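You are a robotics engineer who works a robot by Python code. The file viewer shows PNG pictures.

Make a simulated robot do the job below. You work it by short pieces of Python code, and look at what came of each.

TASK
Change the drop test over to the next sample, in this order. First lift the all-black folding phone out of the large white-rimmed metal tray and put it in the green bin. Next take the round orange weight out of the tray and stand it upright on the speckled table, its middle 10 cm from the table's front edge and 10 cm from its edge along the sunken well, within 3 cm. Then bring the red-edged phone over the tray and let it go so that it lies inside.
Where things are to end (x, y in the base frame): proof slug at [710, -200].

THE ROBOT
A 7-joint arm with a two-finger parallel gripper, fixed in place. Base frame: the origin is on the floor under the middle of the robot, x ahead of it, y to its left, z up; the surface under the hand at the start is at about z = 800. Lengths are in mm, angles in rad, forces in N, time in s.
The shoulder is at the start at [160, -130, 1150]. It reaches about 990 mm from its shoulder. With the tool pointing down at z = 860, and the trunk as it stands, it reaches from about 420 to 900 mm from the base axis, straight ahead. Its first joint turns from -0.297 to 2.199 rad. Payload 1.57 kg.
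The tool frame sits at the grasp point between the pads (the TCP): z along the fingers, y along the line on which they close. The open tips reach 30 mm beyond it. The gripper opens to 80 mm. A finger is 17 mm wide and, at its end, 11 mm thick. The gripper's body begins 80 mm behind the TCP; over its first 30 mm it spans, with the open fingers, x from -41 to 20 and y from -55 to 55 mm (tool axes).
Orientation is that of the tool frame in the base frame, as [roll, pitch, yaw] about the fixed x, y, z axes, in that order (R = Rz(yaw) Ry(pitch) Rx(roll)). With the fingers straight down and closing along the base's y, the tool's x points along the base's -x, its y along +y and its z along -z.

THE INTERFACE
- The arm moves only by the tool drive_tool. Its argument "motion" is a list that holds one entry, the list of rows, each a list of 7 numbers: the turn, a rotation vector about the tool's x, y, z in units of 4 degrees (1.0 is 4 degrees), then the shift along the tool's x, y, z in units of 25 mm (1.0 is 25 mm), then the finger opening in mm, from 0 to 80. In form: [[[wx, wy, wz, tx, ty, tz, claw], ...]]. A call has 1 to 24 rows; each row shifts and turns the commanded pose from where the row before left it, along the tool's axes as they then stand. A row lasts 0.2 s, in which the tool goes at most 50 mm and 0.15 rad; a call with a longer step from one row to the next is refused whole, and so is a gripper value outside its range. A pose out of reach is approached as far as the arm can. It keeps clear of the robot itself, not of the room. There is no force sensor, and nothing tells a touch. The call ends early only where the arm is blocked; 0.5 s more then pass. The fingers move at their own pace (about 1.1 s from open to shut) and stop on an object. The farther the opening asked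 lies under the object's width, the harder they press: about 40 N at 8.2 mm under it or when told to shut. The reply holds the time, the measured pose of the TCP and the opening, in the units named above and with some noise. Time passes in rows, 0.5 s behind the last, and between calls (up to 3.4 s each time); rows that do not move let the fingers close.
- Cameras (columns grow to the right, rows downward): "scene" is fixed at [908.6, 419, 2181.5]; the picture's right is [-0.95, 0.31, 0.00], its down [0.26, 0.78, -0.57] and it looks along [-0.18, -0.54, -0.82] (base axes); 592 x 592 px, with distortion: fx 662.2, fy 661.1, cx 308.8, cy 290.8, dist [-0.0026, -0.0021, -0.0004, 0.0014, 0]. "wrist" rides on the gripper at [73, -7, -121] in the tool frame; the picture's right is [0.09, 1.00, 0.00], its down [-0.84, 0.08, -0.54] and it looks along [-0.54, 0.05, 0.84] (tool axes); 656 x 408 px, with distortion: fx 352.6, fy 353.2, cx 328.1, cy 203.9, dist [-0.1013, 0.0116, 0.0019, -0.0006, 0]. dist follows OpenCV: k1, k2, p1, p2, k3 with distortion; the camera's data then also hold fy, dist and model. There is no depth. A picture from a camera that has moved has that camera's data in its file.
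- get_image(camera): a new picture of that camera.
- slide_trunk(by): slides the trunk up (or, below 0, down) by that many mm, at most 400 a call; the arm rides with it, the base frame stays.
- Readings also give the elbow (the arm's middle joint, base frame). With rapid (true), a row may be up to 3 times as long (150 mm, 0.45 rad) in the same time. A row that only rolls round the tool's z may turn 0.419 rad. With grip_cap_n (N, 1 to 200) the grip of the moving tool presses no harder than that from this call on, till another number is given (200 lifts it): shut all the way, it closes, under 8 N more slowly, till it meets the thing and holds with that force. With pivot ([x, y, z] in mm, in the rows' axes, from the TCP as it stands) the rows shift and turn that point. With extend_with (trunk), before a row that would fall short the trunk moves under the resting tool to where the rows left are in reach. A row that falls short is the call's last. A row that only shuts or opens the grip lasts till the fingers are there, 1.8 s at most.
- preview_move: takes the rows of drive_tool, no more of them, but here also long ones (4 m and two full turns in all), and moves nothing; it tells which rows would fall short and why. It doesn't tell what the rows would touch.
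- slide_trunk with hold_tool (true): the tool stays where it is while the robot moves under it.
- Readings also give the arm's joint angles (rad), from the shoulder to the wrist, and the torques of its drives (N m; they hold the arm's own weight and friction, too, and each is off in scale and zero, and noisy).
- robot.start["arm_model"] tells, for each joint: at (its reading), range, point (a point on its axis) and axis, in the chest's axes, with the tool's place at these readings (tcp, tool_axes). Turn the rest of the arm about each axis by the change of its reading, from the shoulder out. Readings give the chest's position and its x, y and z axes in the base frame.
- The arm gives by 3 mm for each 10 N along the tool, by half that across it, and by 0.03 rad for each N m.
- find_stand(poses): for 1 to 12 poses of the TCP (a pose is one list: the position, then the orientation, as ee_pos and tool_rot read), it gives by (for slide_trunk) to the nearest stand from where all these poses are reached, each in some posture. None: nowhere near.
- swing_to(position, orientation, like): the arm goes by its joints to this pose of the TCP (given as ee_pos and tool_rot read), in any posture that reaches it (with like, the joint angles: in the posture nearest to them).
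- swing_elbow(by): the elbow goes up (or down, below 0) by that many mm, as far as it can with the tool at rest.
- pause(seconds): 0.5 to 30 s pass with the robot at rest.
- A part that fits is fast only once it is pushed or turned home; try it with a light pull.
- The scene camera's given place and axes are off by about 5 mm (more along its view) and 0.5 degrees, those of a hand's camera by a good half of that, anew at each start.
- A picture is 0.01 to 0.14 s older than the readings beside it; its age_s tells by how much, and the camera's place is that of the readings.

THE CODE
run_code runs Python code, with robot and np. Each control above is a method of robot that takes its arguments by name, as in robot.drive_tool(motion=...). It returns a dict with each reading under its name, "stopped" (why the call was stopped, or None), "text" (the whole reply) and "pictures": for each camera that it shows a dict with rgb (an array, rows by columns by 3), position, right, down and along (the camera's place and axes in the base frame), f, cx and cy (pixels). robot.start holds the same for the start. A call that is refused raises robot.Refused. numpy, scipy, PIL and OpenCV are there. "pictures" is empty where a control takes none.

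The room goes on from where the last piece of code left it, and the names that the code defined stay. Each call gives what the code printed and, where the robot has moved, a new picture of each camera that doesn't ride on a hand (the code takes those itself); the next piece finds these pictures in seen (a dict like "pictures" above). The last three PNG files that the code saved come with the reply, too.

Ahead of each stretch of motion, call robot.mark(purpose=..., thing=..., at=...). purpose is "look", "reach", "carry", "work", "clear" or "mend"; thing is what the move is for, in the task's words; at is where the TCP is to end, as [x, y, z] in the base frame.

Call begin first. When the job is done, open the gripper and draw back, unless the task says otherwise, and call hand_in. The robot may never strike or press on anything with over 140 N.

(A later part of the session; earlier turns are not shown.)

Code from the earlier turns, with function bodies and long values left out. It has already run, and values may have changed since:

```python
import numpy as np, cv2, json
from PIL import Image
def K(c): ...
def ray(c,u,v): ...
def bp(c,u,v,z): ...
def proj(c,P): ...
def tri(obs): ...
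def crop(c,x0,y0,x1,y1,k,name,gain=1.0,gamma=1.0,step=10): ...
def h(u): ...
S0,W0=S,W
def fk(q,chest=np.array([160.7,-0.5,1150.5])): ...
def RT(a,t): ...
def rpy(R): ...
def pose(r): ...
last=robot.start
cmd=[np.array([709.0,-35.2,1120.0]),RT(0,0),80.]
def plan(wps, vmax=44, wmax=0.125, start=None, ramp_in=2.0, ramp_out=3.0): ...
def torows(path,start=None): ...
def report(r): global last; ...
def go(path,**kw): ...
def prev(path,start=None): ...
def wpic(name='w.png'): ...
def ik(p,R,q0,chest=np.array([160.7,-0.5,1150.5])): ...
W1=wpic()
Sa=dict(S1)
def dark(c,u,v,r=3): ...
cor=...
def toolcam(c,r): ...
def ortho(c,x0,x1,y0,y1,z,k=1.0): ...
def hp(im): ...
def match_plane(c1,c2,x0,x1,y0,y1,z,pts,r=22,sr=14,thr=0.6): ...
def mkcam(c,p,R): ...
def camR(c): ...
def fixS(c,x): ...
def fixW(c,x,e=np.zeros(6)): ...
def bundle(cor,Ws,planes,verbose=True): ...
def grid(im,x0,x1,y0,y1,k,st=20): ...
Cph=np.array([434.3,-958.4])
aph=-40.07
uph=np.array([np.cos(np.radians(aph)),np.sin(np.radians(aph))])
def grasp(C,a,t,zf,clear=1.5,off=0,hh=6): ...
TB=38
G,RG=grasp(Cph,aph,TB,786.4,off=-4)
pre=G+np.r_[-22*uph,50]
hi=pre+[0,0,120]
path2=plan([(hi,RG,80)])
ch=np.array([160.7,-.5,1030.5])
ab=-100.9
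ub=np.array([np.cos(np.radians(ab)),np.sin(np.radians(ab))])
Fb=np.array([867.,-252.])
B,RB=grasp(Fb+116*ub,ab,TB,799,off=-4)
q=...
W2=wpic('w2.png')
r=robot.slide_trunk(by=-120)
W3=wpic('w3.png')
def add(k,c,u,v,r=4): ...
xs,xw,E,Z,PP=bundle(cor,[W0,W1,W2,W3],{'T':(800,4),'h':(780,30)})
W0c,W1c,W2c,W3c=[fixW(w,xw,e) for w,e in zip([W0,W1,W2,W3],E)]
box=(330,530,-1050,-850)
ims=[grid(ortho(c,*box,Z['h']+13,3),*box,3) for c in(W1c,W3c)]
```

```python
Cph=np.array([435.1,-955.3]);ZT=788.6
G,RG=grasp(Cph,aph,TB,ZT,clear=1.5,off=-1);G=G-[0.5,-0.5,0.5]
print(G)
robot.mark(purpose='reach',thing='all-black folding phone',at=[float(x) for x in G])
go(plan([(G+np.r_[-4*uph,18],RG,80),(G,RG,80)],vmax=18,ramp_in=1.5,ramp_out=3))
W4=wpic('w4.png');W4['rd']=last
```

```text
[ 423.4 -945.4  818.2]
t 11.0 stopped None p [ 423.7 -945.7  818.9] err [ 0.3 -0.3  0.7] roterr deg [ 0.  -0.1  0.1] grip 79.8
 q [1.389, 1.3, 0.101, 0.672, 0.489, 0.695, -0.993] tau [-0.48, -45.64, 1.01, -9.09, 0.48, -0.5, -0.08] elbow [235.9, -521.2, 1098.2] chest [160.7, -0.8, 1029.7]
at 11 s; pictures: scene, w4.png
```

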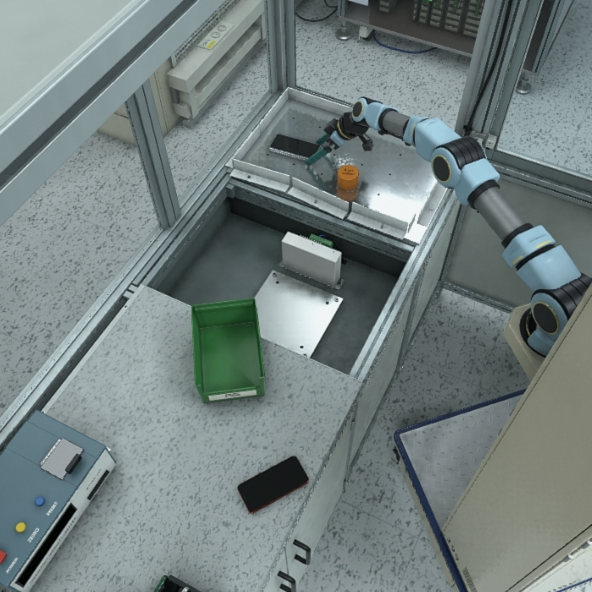

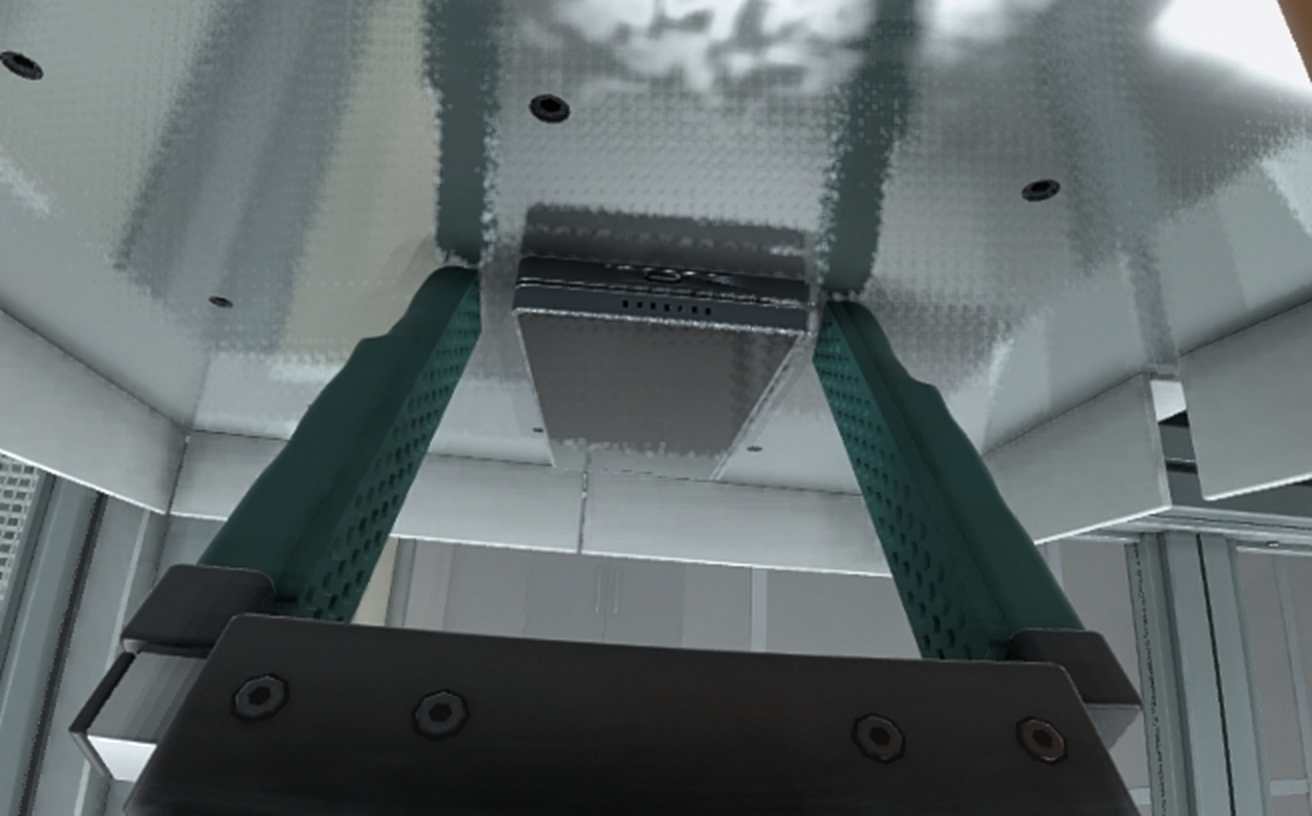

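```python
def savg(n=5):
    c=robot.get_image(camera='scene')['pictures']['scene']
    c=dict(c);c['rgb']=np.mean([robot.get_image(camera='scene')['pictures']['scene']['rgb'].astype(float) for _ in range(n)],0).astype(np.uint8);return fixS(c,xs)
W5=wpic('w5.png');W5['rd']=last;W5c=fixW(W5,xw);W4c=fixW(W4,xw)
S5=savg()
print(np.abs(W5['rgb'].astype(float)-W4['rgb']).mean())
for c in (W4c,): 
    print('near top',bp(c,h(514),h(310),802),bp(c,h(808),h(333),802),'near bottom',bp(c,h(520),h(256),789),bp(c,h(808),h(283),789),'far',bp(c,h(553),h(466),802),bp(c,h(716),h(477),802))
box=(370,600,-1100,-870)
Image.fromarray(np.hstack([grid(ortho(c,*box,802,3),*box,3) for c in(S5,W5c)])).save('a.png')
crop(W5,210,90,440,250,6,'b.png',gamma=0.8)
crop(S5,250,100,390,210,9,'c.png',gamma=0.8)
```

```text
2.796407968675275
near top [ 412.2 -975.4  802. ] [ 453.  -924.6  802. ] near bottom [ 411.3 -974.9  789. ] [ 453.7 -924.7  789. ] far [  519.3 -1065.8   802. ] [  559.9 -1013.2   802. ]
at 11 s; pictures: a.png, b.png, c.png
```

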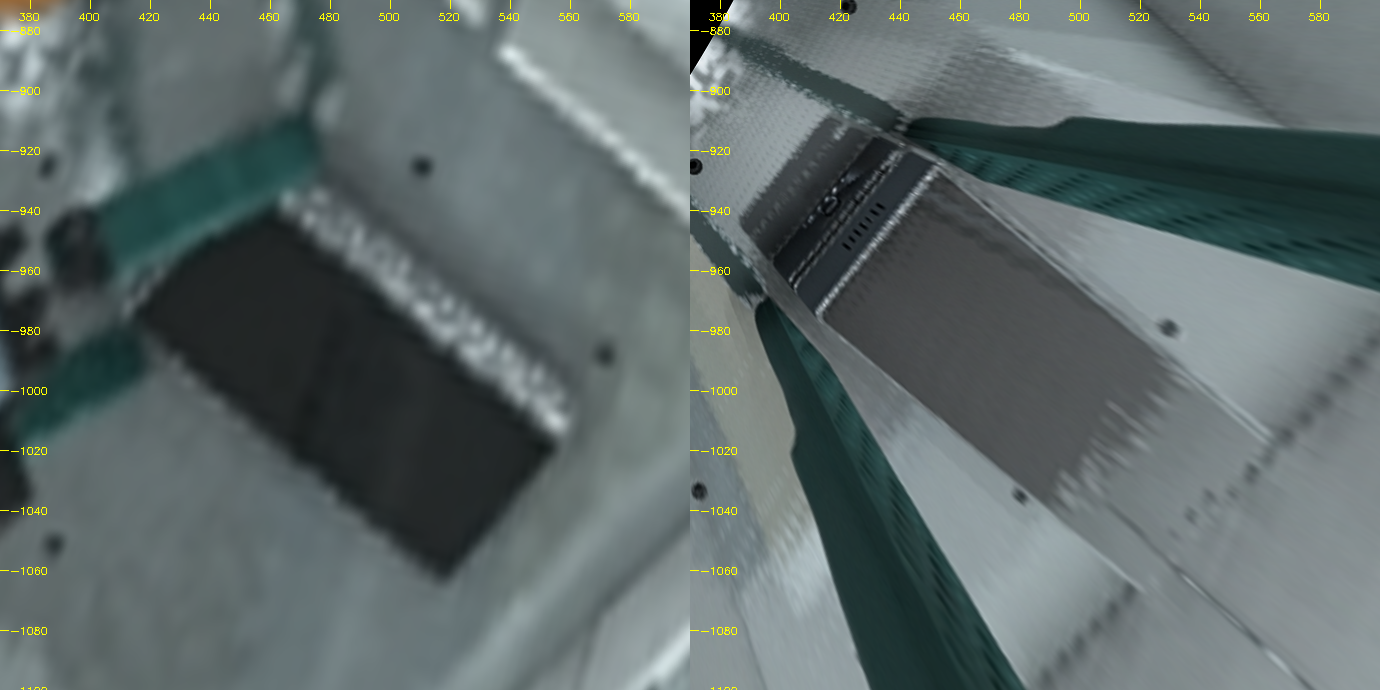

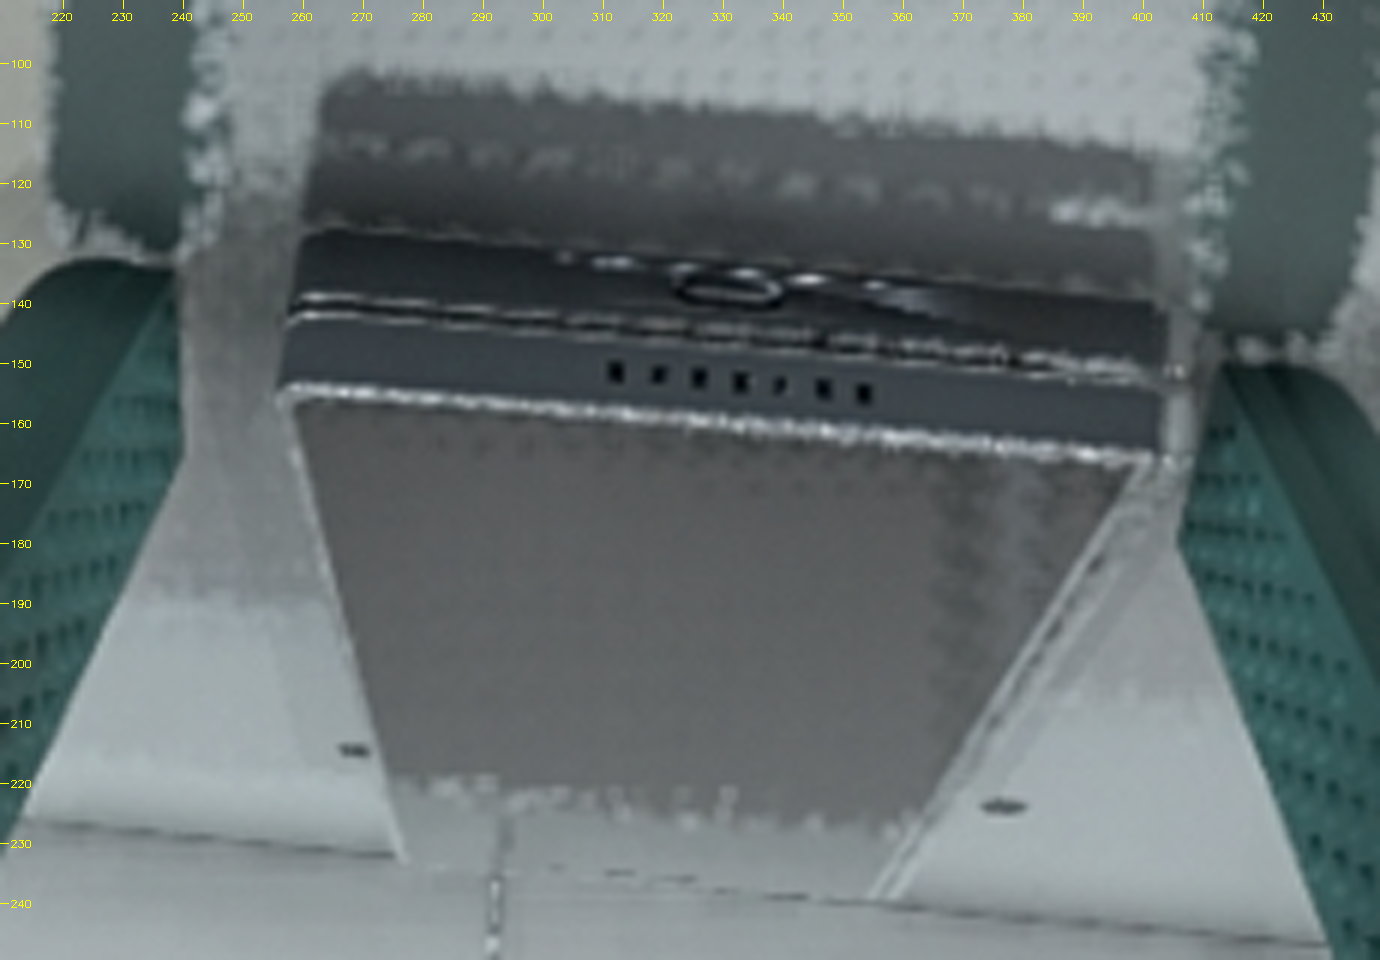

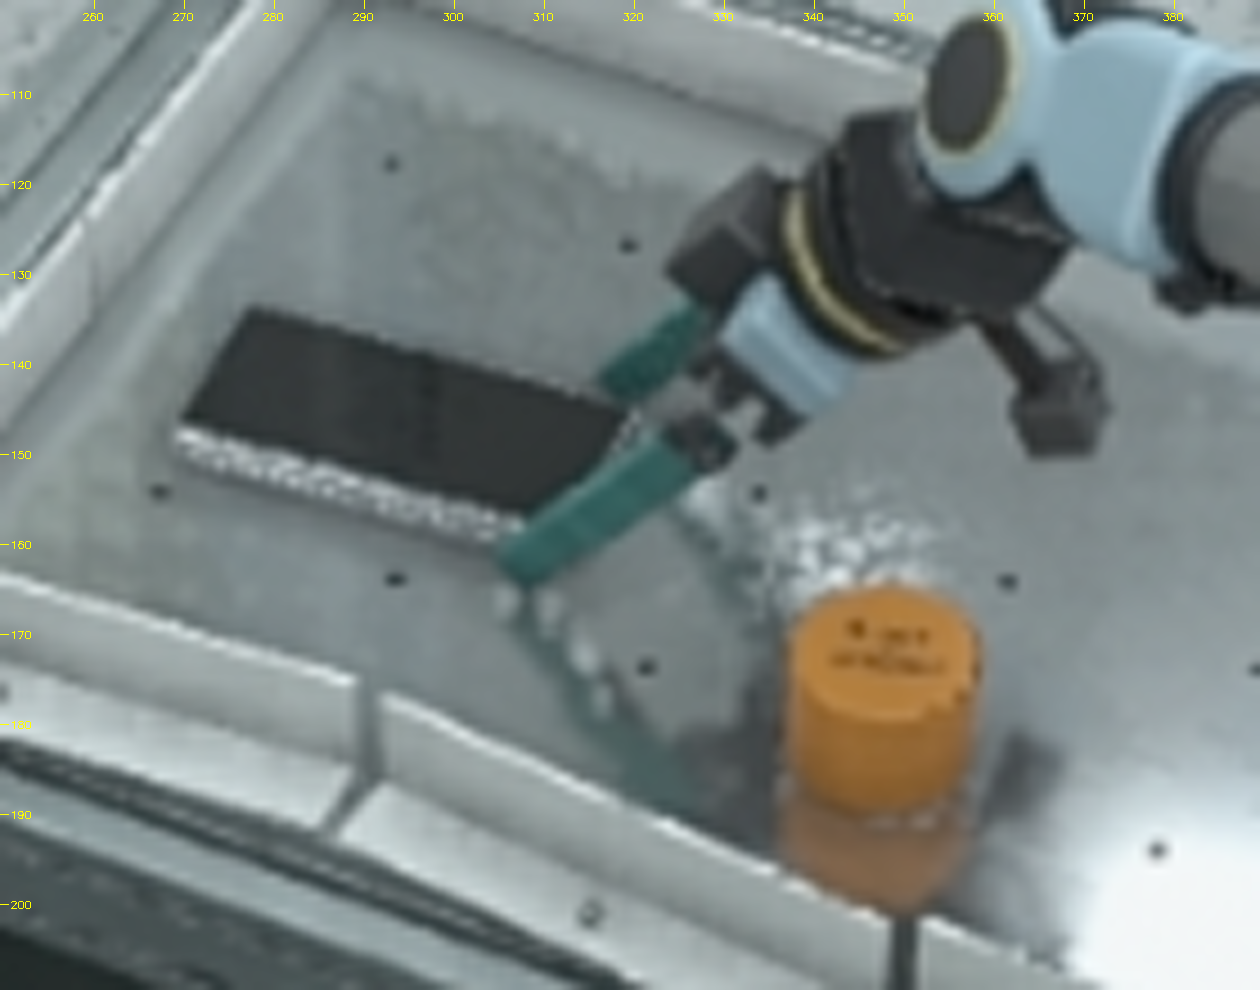

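```python
Cph=np.array([486.8,-994.7]);ch=np.array(last['chest position']);q0=np.array(last['joint angles'])
print(fk(q0,ch)[0],last['ee_pos'])
for t,off in [(42,-30),(44,-25),(46,-25),(46,-20),(46,-15),(48,-15),(48,-10),(50,-10)]:
    p,R=grasp(Cph,aph,t,ZT,clear=1.0,off=off);q,e=ik(p,R,q0,ch)
    print(t,off,p,np.round(q,2).tolist(),round(e,1),end=' ');prev(plan([(p,R,80)],vmax=18,wmax=.05))
```

```text
[ 423.4 -946.6  820.8] [423.7, -945.7, 818.9]
42 -30 [ 452.5 -965.9  817.2] [1.35, 1.44, 0.1, 0.41, 0.49, 0.76, -0.94] 0.0 5 rows: every row is in reach
44 -25 [ 456.  -968.8  816.7] [1.36, 1.44, 0.13, 0.42, 0.51, 0.72, -0.98] 0.0 5 rows: every row is in reach
46 -25 [ 455.6 -968.4  816.2] [1.38, 1.41, 0.18, 0.51, 0.54, 0.65, -1.05] 0.0 6 rows: every row is in reach
46 -20 [ 459.4 -971.6  816.2] [1.37, 1.45, 0.16, 0.43, 0.53, 0.69, -1.02] 0.0 6 rows: every row is in reach
46 -15 [ 463.2 -974.9  816.2] [1.35, 1.5, 0.13, 0.3, 0.52, 0.75, -0.97] 0.0 6 rows: every row is in reach
48 -15 [ 462.8 -974.5  815.6] [1.38, 1.45, 0.19, 0.44, 0.55, 0.66, -1.06] 0.0 6 rows: every row is in reach
48 -10 [ 466.7 -977.8  815.6] [1.36, 1.51, 0.16, 0.31, 0.54, 0.71, -1.01] 0.0 6 rows: every row is in reach
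50 -10 [ 466.3 -977.5  815. ] [1.38, 1.46, 0.22, 0.44, 0.57, 0.63, -1.1] 0.0 7 rows: every row is in reach
at 11 s; pictures: scene
```

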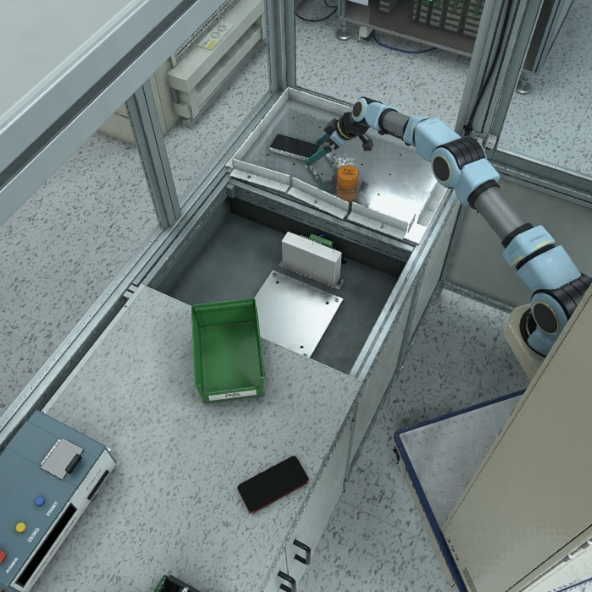

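```python
TB=46;OFF=-18
G,RG=grasp(Cph,aph,TB,ZT,clear=1.0,off=OFF);G=G-[0.3,-0.3,0.2]
m1,R1=grasp(Cph,aph,41,ZT,clear=6,off=-50)
robot.mark(purpose='mend',thing='all-black folding phone',at=[float(x) for x in G])
go(plan([(m1,R1,80),(G,RG,80)],vmax=12,wmax=.04,ramp_in=1.5,ramp_out=3))
W6=wpic('w6.png');W6['rd']=last
```

```text
t 12.8 stopped None p [ 460.8 -973.   816.5] err [ 0.2 -0.4  0.5] roterr deg [-0.1 -0.   0.1] grip 79.8
 q [1.365, 1.466, 0.155, 0.384, 0.52, 0.71, -1.0] tau [-1.31, -44.56, 1.75, -7.24, 0.66, -0.61, -0.18] elbow [249.0, -525.3, 1032.1] chest [160.5, -0.6, 1029.8]
at 13 s; pictures: scene, w6.png
```

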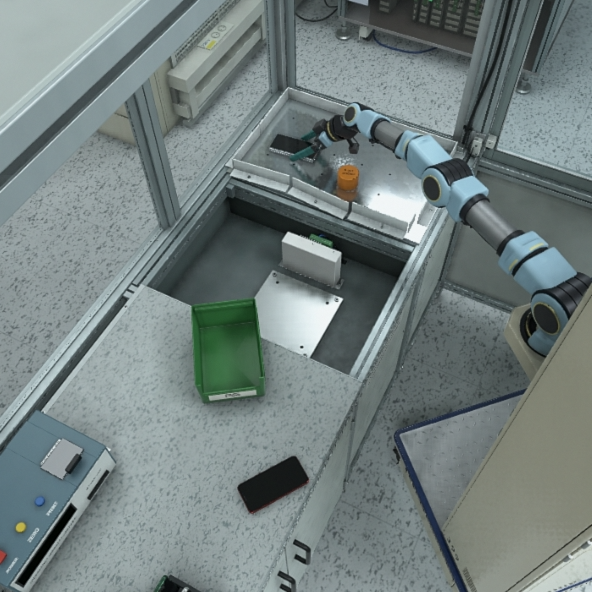

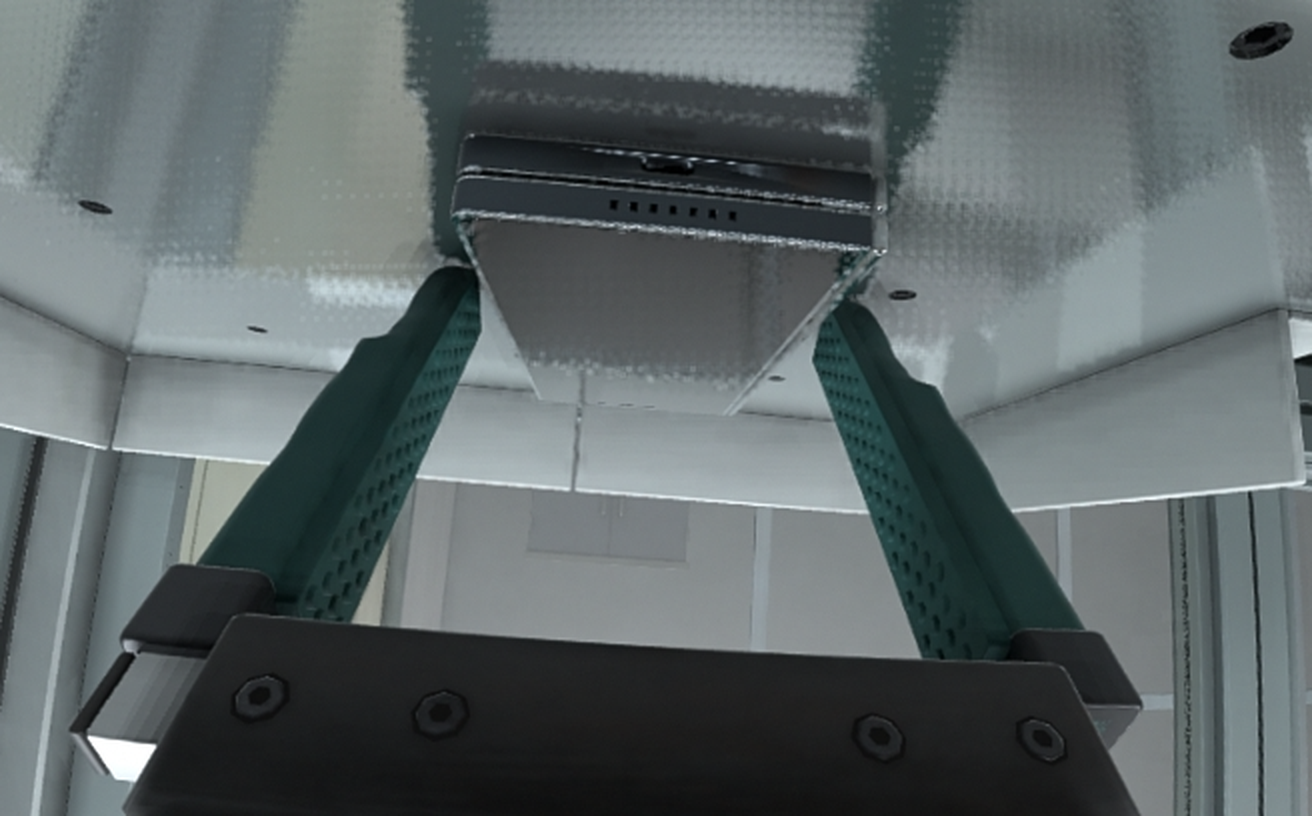

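```python
def grip(g,**kw):
    r=robot.drive_tool(motion=[[[0,0,0,0,0,0,float(g)]]],**kw);cmd[2]=float(g);report(r);return r
robot.mark(purpose='reach',thing='all-black folding phone',at=[float(x) for x in G])
r=grip(50)
W7=wpic('w7.png');W7['rd']=last
if 61<r['grip_width']<69:
    L1=G+np.r_[-12*uph,60]+[0,8,0]
    robot.mark(purpose='carry',thing='all-black folding phone',at=[float(x) for x in L1])
    go(plan([(G+np.r_[-2*uph,20],RG,50),(L1,RG,50)],vmax=20,ramp_in=2.5,ramp_out=1.5))
    W8=wpic('w8.png');W8['rd']=last
```

```text
t 13.3 stopped None p [ 460.5 -973.5  816.4] err [-0.1 -0.9  0.4] roterr deg [-0.  -0.1  0.2] grip 67.9
 q [1.363, 1.477, 0.152, 0.361, 0.518, 0.723, -0.993] tau [-1.82, -42.25, 1.51, -7.31, 0.48, -0.02, -0.14] elbow [250.1, -526.0, 1030.6] chest [160.6, -0.7, 1029.7]
t 14.9 stopped None p [ 451.4 -955.4  876.2] err [-0.   1.5  0.2] roterr deg [-0.   0.1  0.2] grip 67.9
 q [1.408, 1.237, 0.195, 0.71, 0.536, 0.623, -1.054] tau [-0.65, -47.77, 2.3, -10.56, 0.82, -0.67, -0.13] elbow [234.3, -517.4, 1124.6] chest [160.8, -0.9, 1029.6]
at 15 s; pictures: scene, w7.png, w8.png
```

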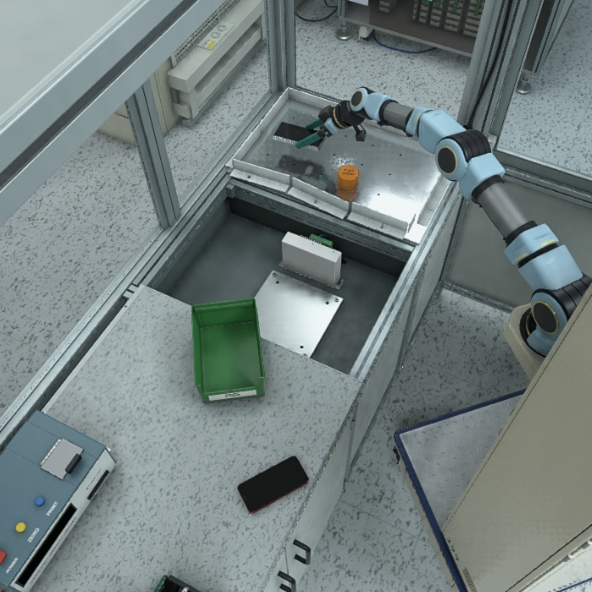

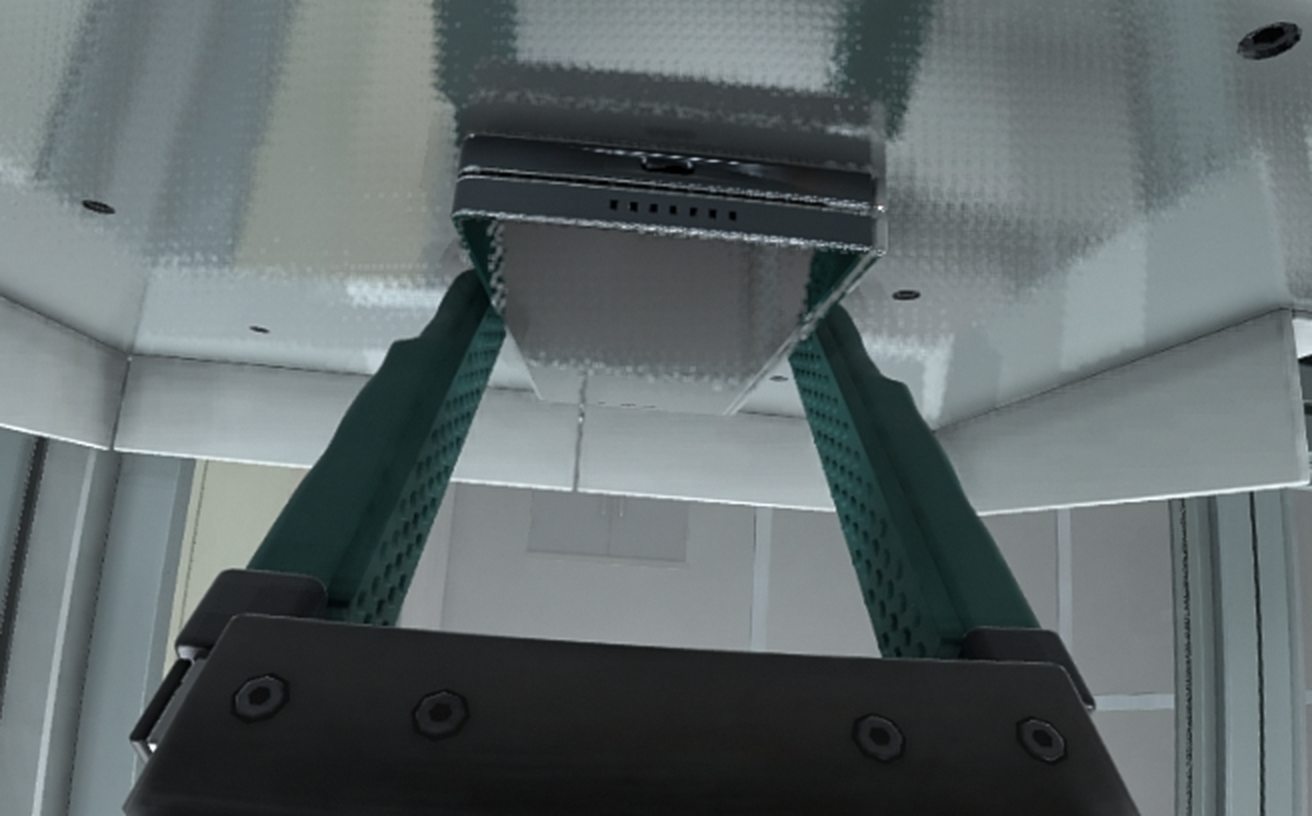

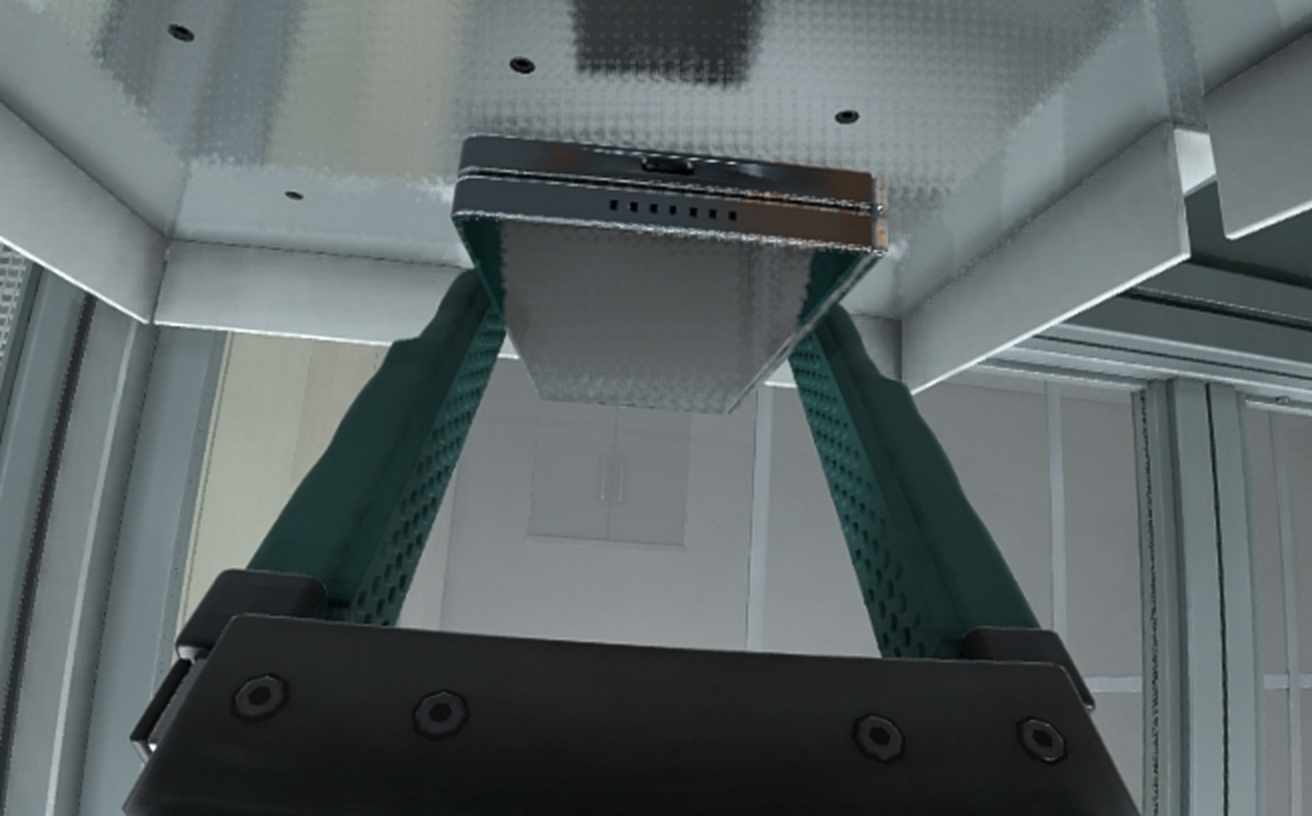

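```python
Sn=savg()
for n,a,b in [('notch',(259.3,377.3),(129.5,145.3)),('floor far corner',(199.5,328),(29.5,167)),('label TR',(256,389.3),(151,135)),('label TL',(208,395.3),(150,204.5)),('frontwall top R',(255.5,386.2),(146,131))]:
    print(n,tri([(Sn,*a),(W0c,*b)]))
vb=np.array([-ub[1],ub[0]])
def binc(P): return np.array([(P[:2]-Fb)@ub,(P[:2]-Fb)@vb,P[2]])
for n,a,z in [('notchR',(259,377.2),898),('notchL',(200.3,384.8),898),('wallR front',(263,377),898),('wallL front',(196,385),898),('rearL',(192.3,305.5),898),('rearR',(253.5,298.3),898),('floorL',(199.5,328),802),('floorR',(251,321.8),802),('ledgeL',(195,309),890),('ledgeR',(251.5,302),890),('fw L',(203,393.2),852),('fw R',(255,386.5),852)]:
    print(n,binc(bp(Sn,*a,z)))
B,RB=grasp(Fb+116*ub,ab,TB,800,clear=1.5,off=OFF)
HB=B+np.r_[-14*ub,125]
print(B,HB)
path3=plan([((560,-790,950),RT(-55,TB),50),((745,-530,965),RT(-83,TB),50),(HB,RB,50)],vmax=42,wmax=.1)
prev(path3)
q=np.array(last['joint angles'])
for p,R,g in path3[2::3]+[(HB,RB,0),(B,RB,0)]:
    q,e=ik(p,R,q,ch);print(p,np.round(q,2).tolist(),round(e,1),fk(q,ch)[2][3])
```

```text
notch (array([ 803.6, -240.3,  898.2]), [0.1, 0.1])
floor far corner (array([ 896.9, -464.3,  802.5]), [0.3, 0.3])
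label TR (array([ 814.3, -242.1,  843.3]), [0.1, 0.1])
label TL (array([ 919. , -262.2,  841.4]), [0.1, 0.1])
frontwall top R (array([ 812.8, -252.4,  836. ]), [0.8, 0.8])
notchR [  0.8 -63.9 898. ]
notchL [ -1.   62.4 898. ]
wallR front [  0.1 -72.5 898. ]
wallL front [ -0.3  71.6 898. ]
rearL [205.7  73.  898. ]
rearR [207.2 -69.3 898. ]
floorL [202.8  69.6 802. ]
floorR [204.1 -56.2 802. ]
ledgeL [200.5  68.1 890. ]
ledgeR [202.9 -63.6 890. ]
fw L [  1.5  62.6 852. ]
fw R [  2.9 -52.3 852. ]
[ 851.5 -332.7  828.1] [ 854.1 -319.   953.1]
21 rows: every row is in reach
[ 491.7 -893.5  913.2] [1.34, 0.99, 0.19, 1.13, 0.59, 0.36, -0.99] 0.0 [ 248.5 -478.1 1218.8]
[ 557.3 -794.   949.5] [1.03, 0.76, -0.03, 1.47, 0.69, 0.14, -0.74] 0.0 [ 316.  -394.4 1294.9]
[ 630.5 -693.   958.9] [1.02, 0.7, 0.33, 1.61, 1.66, -0.41, -1.56] 0.0 [ 320.7 -370.3 1314.3]
[ 704.5 -592.3  964.1] [0.77, 0.72, 0.35, 1.55, 1.77, -0.76, -1.36] 0.0 [ 380.6 -326.  1307.9]
[ 770.5 -486.   964.4] [0.53, 0.82, 0.37, 1.37, 1.9, -1.09, -1.23] 0.0 [ 442.4 -280.3 1278.7]
[ 828.1 -375.2  958.2] [0.3, 0.98, 0.38, 1.05, 2.0, -1.41, -1.16] 0.0 [ 504.  -222.  1223.1]
[ 854.1 -319.   953.1] [0.18, 1.11, 0.38, 0.81, 2.03, -1.57, -1.16] 0.0 [ 532.8 -183.8 1178.6]
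[ 854.1 -319.   953.1] [0.18, 1.11, 0.38, 0.81, 2.03, -1.57, -1.16] 0.0 [ 532.8 -183.8 1178.6]
[ 851.5 -332.7  828.1] [0.19, 1.26, 0.35, 0.85, 1.99, -1.43, -1.02] 0.0 [ 549.7 -193.9 1119.7]
at 15 s; pictures: scene
```

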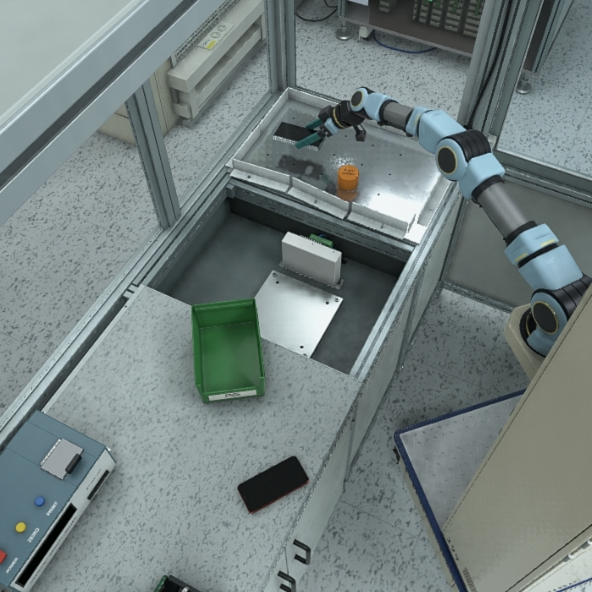

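```python
print('post',bp(Sn,170,226,800),bp(Sn,180,222,800))
sh=np.array([160.,-131.])
def wp(th,rad,zw,a,t,g):
    R=RT(a,t);w=np.r_[sh+rad*np.array([np.cos(np.radians(th)),np.sin(np.radians(th))]),zw];return (w+225*R[:,2],R,g)
def sim(path,st=2,far=(-50,0,100)):
    q=np.array(last['joint angles']);ch=np.array(last['chest position']);qs=[]
    for i,(p,R,g) in enumerate(path):
        q2,e=ik(p,R,q,ch);dq=np.abs(q2-q).max();q=q2
        f=p+R@np.array(far)
        if i%st==0 or i==len(path)-1: print(i,p,np.round(q,2).tolist(),'e',round(e,1),'dq',round(dq,2),'far',f,'n',round((f[0]-700)*.719-(f[1]+72)*.695))
path3=plan([wp(-64,690,1135,-53,39,50),wp(-35,690,1150,-80,41,50),(HB,RB,50)],vmax=42,wmax=.1)
prev(path3);sim(path3)
```

```text
post [ 899.6 -808.3  800. ] [ 870.8 -813.7  800. ]
22 rows: every row is in reach
0 [ 457.2 -951.4  883.1] [1.39, 1.21, 0.18, 0.74, 0.53, 0.61, -1.02] e 0.0 dq 0.03 far [  537.6 -1020.8   848.4] n 543
2 [ 498.  -911.9  929.4] [1.24, 1.05, 0.02, 0.91, 0.5, 0.57, -0.77] e 0.0 dq 0.15 far [ 569.6 -986.7  887.2] n 542
4 [ 553.1 -859.2  961.2] [1.02, 0.93, -0.17, 1.06, 0.46, 0.52, -0.46] e 0.0 dq 0.15 far [ 613.3 -941.2  915. ] n 542
6 [ 617.1 -806.4  970.8] [0.75, 0.9, -0.4, 1.13, 0.42, 0.48, -0.13] e 0.0 dq 0.18 far [ 665.2 -896.4  925. ] n 548
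8 [ 681.7 -753.7  976.9] [0.5, 0.96, -0.64, 1.1, 0.38, 0.55, 0.24] e 0.0 dq 0.18 far [ 716.6 -850.1  932.3] n 553
10 [ 738.4 -692.6  980. ] [0.3, 1.04, -0.82, 1.04, 0.34, 0.67, 0.57] e 0.0 dq 0.16 far [ 759.9 -793.5  936.9] n 545
12 [ 777.2 -618.7  979.4] [0.12, 1.1, -0.95, 1.02, 0.31, 0.8, 0.83] e 0.0 dq 0.12 far [ 787.  -722.1  938. ] n 514
14 [ 809.4 -541.7  976. ] [-0.02, 1.16, -1.04, 0.98, 0.29, 0.94, 1.04] e 0.0 dq 0.1 far [ 808.9 -646.3  936.4] n 477
16 [ 834.1 -462.1  969.8] [-0.13, 1.21, -1.09, 0.91, 0.27, 1.09, 1.23] e 0.0 dq 0.09 far [ 825.  -567.1  932.3] n 434
18 [ 849.5 -380.5  961.1] [-0.23, 1.26, -1.12, 0.85, 0.26, 1.24, 1.39] e 0.0 dq 0.08 far [ 833.4 -485.4  925.8] n 383
20 [ 853.9 -325.7  954. ] [-0.26, 1.23, -0.95, 0.81, 0.08, 1.32, 1.55] e 0.0 dq 0.12 far [ 834.1 -430.5  920.3] n 346
21 [ 854.1 -319.   953.1] [-0.26, 1.22, -0.92, 0.81, 0.04, 1.33, 1.58] e 0.0 dq 0.04 far [ 833.9 -423.7  919.6] n 341
at 15 s; pictures: scene
```

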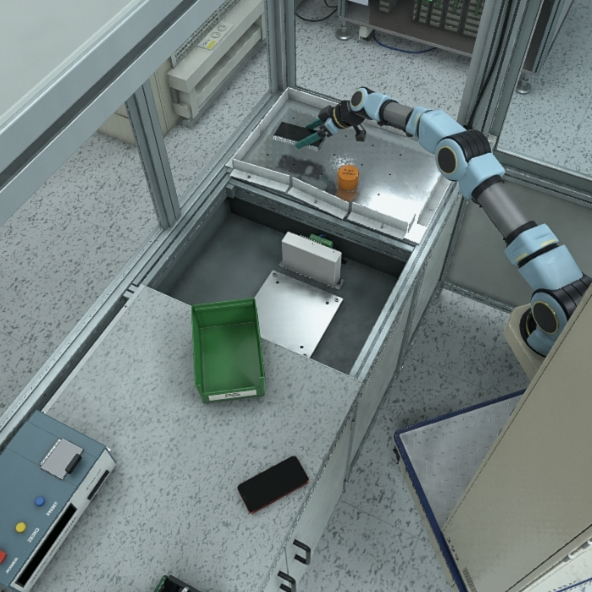

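```python
robot.mark(purpose='carry',thing='all-black folding phone',at=[float(x) for x in HB])
go(path3)
W9=wpic('w9.png');W9['rd']=last
```

```text
t 19.8 stopped None p [ 854.1 -317.7  954.2] err [-0.   1.3  1.1] roterr deg [ 0.3 -0.1  0.2] grip 67.9
 q [-0.262, 1.208, -0.911, 0.819, 0.035, 1.321, 1.576] tau [-0.54, -43.57, -5.76, -6.54, -1.01, -0.04, -0.12] elbow [539.4, -59.2, 1147.9] chest [161.3, -1.5, 1028.9]
at 20 s; pictures: scene, w9.png
```

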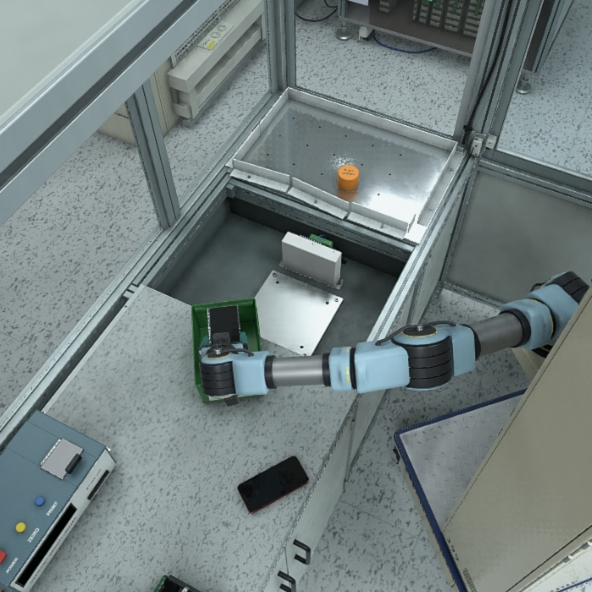

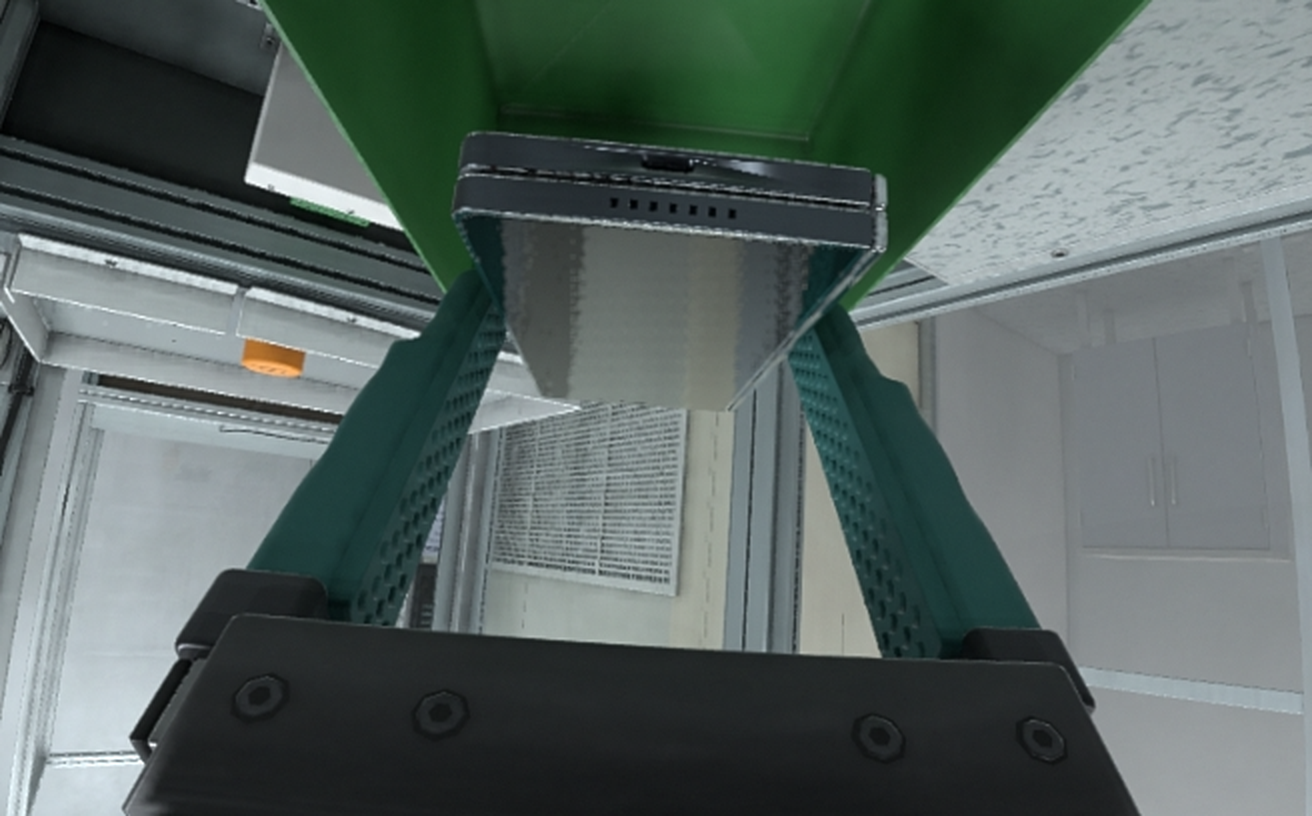

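```python
W9c=fixW(W9,xw)
for u,v in [(263,3),(350,143),(441,286),(1146,3),(1000,158),(860,303)]: print(binc(bp(W9c,h(u),h(v),898)))
print(binc(bp(W9c,h(499),h(107),802.5)),binc(bp(W9c,h(810),h(138),802.5)))
P,e=tri([(Sn,199.5,328),(W0c,29.5,167),(W9c,h(810),h(138))]);print(P,e,binc(P))
print('tcp',binc(np.array(last['ee_pos'])))
crop(W9,220,0,450,100,5,'a.png',gain=1.8,gamma=0.7)
crop(W0,0,95,150,215,7,'b.png',gain=1.5,gamma=1.0)
```

```text
[ 39.2 -75.5 898. ]
[ 85.9 -75.3 898. ]
[181.7 -74.8 898. ]
[ 15.3  71.9 898. ]
[ 63.7  73.1 898. ]
[159.3  74.9 898. ]
[209.3 -69.7 802.5] [208.2  69.2 802.5]
[ 895.7 -462.1  806. ] [1.3, 1.0, 1.3] [200.9  67.9 806. ]
tcp [ 67.   -0.2 954.2]
at 20 s; pictures: a.png, b.png
```

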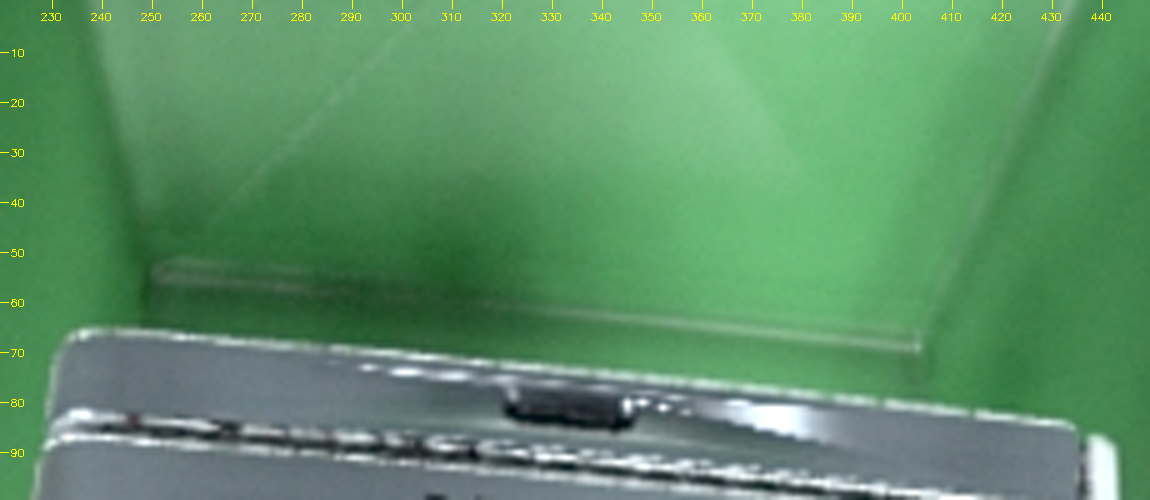

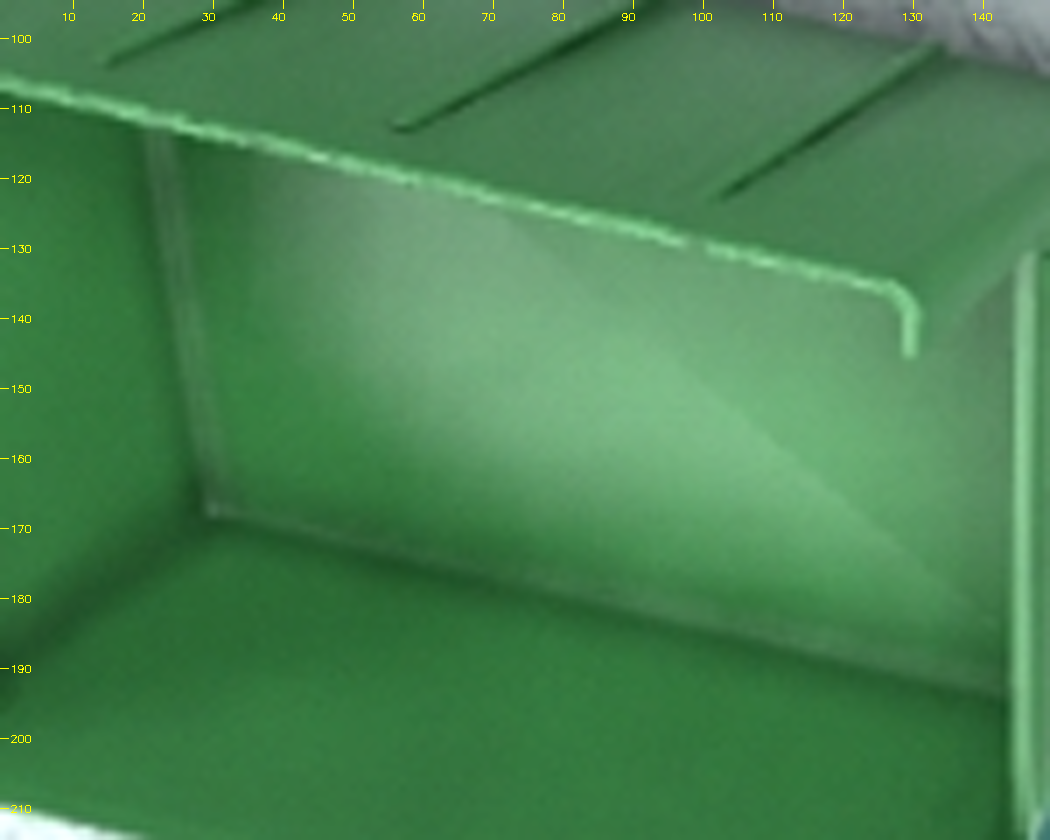

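```python
B=np.r_[Fb+83*ub-0.3*vb,827.5]
robot.mark(purpose='carry',thing='all-black folding phone',at=[float(x) for x in B])
go(plan([(B+np.r_[-5*ub,40],RB,50),(B,RB,50)],vmax=22,ramp_in=2,ramp_out=5))
W10=wpic('w10.png');W10['rd']=last
```

```text
t 22.0 stopped None p [ 853.1 -334.3  831.3] err [ 2.1 -0.9  3.8] roterr deg [-0.4  0.1  0.1] grip 67.9
 q [-0.136, 1.279, -0.524, 0.85, -0.326, 1.196, 1.841] tau [-0.93, -33.69, -1.03, -4.74, 0.91, -0.7, -0.08] elbow [557.7, -92.1, 1113.0] chest [160.9, -1.4, 1028.7]
at 22 s; pictures: scene, w10.png
```

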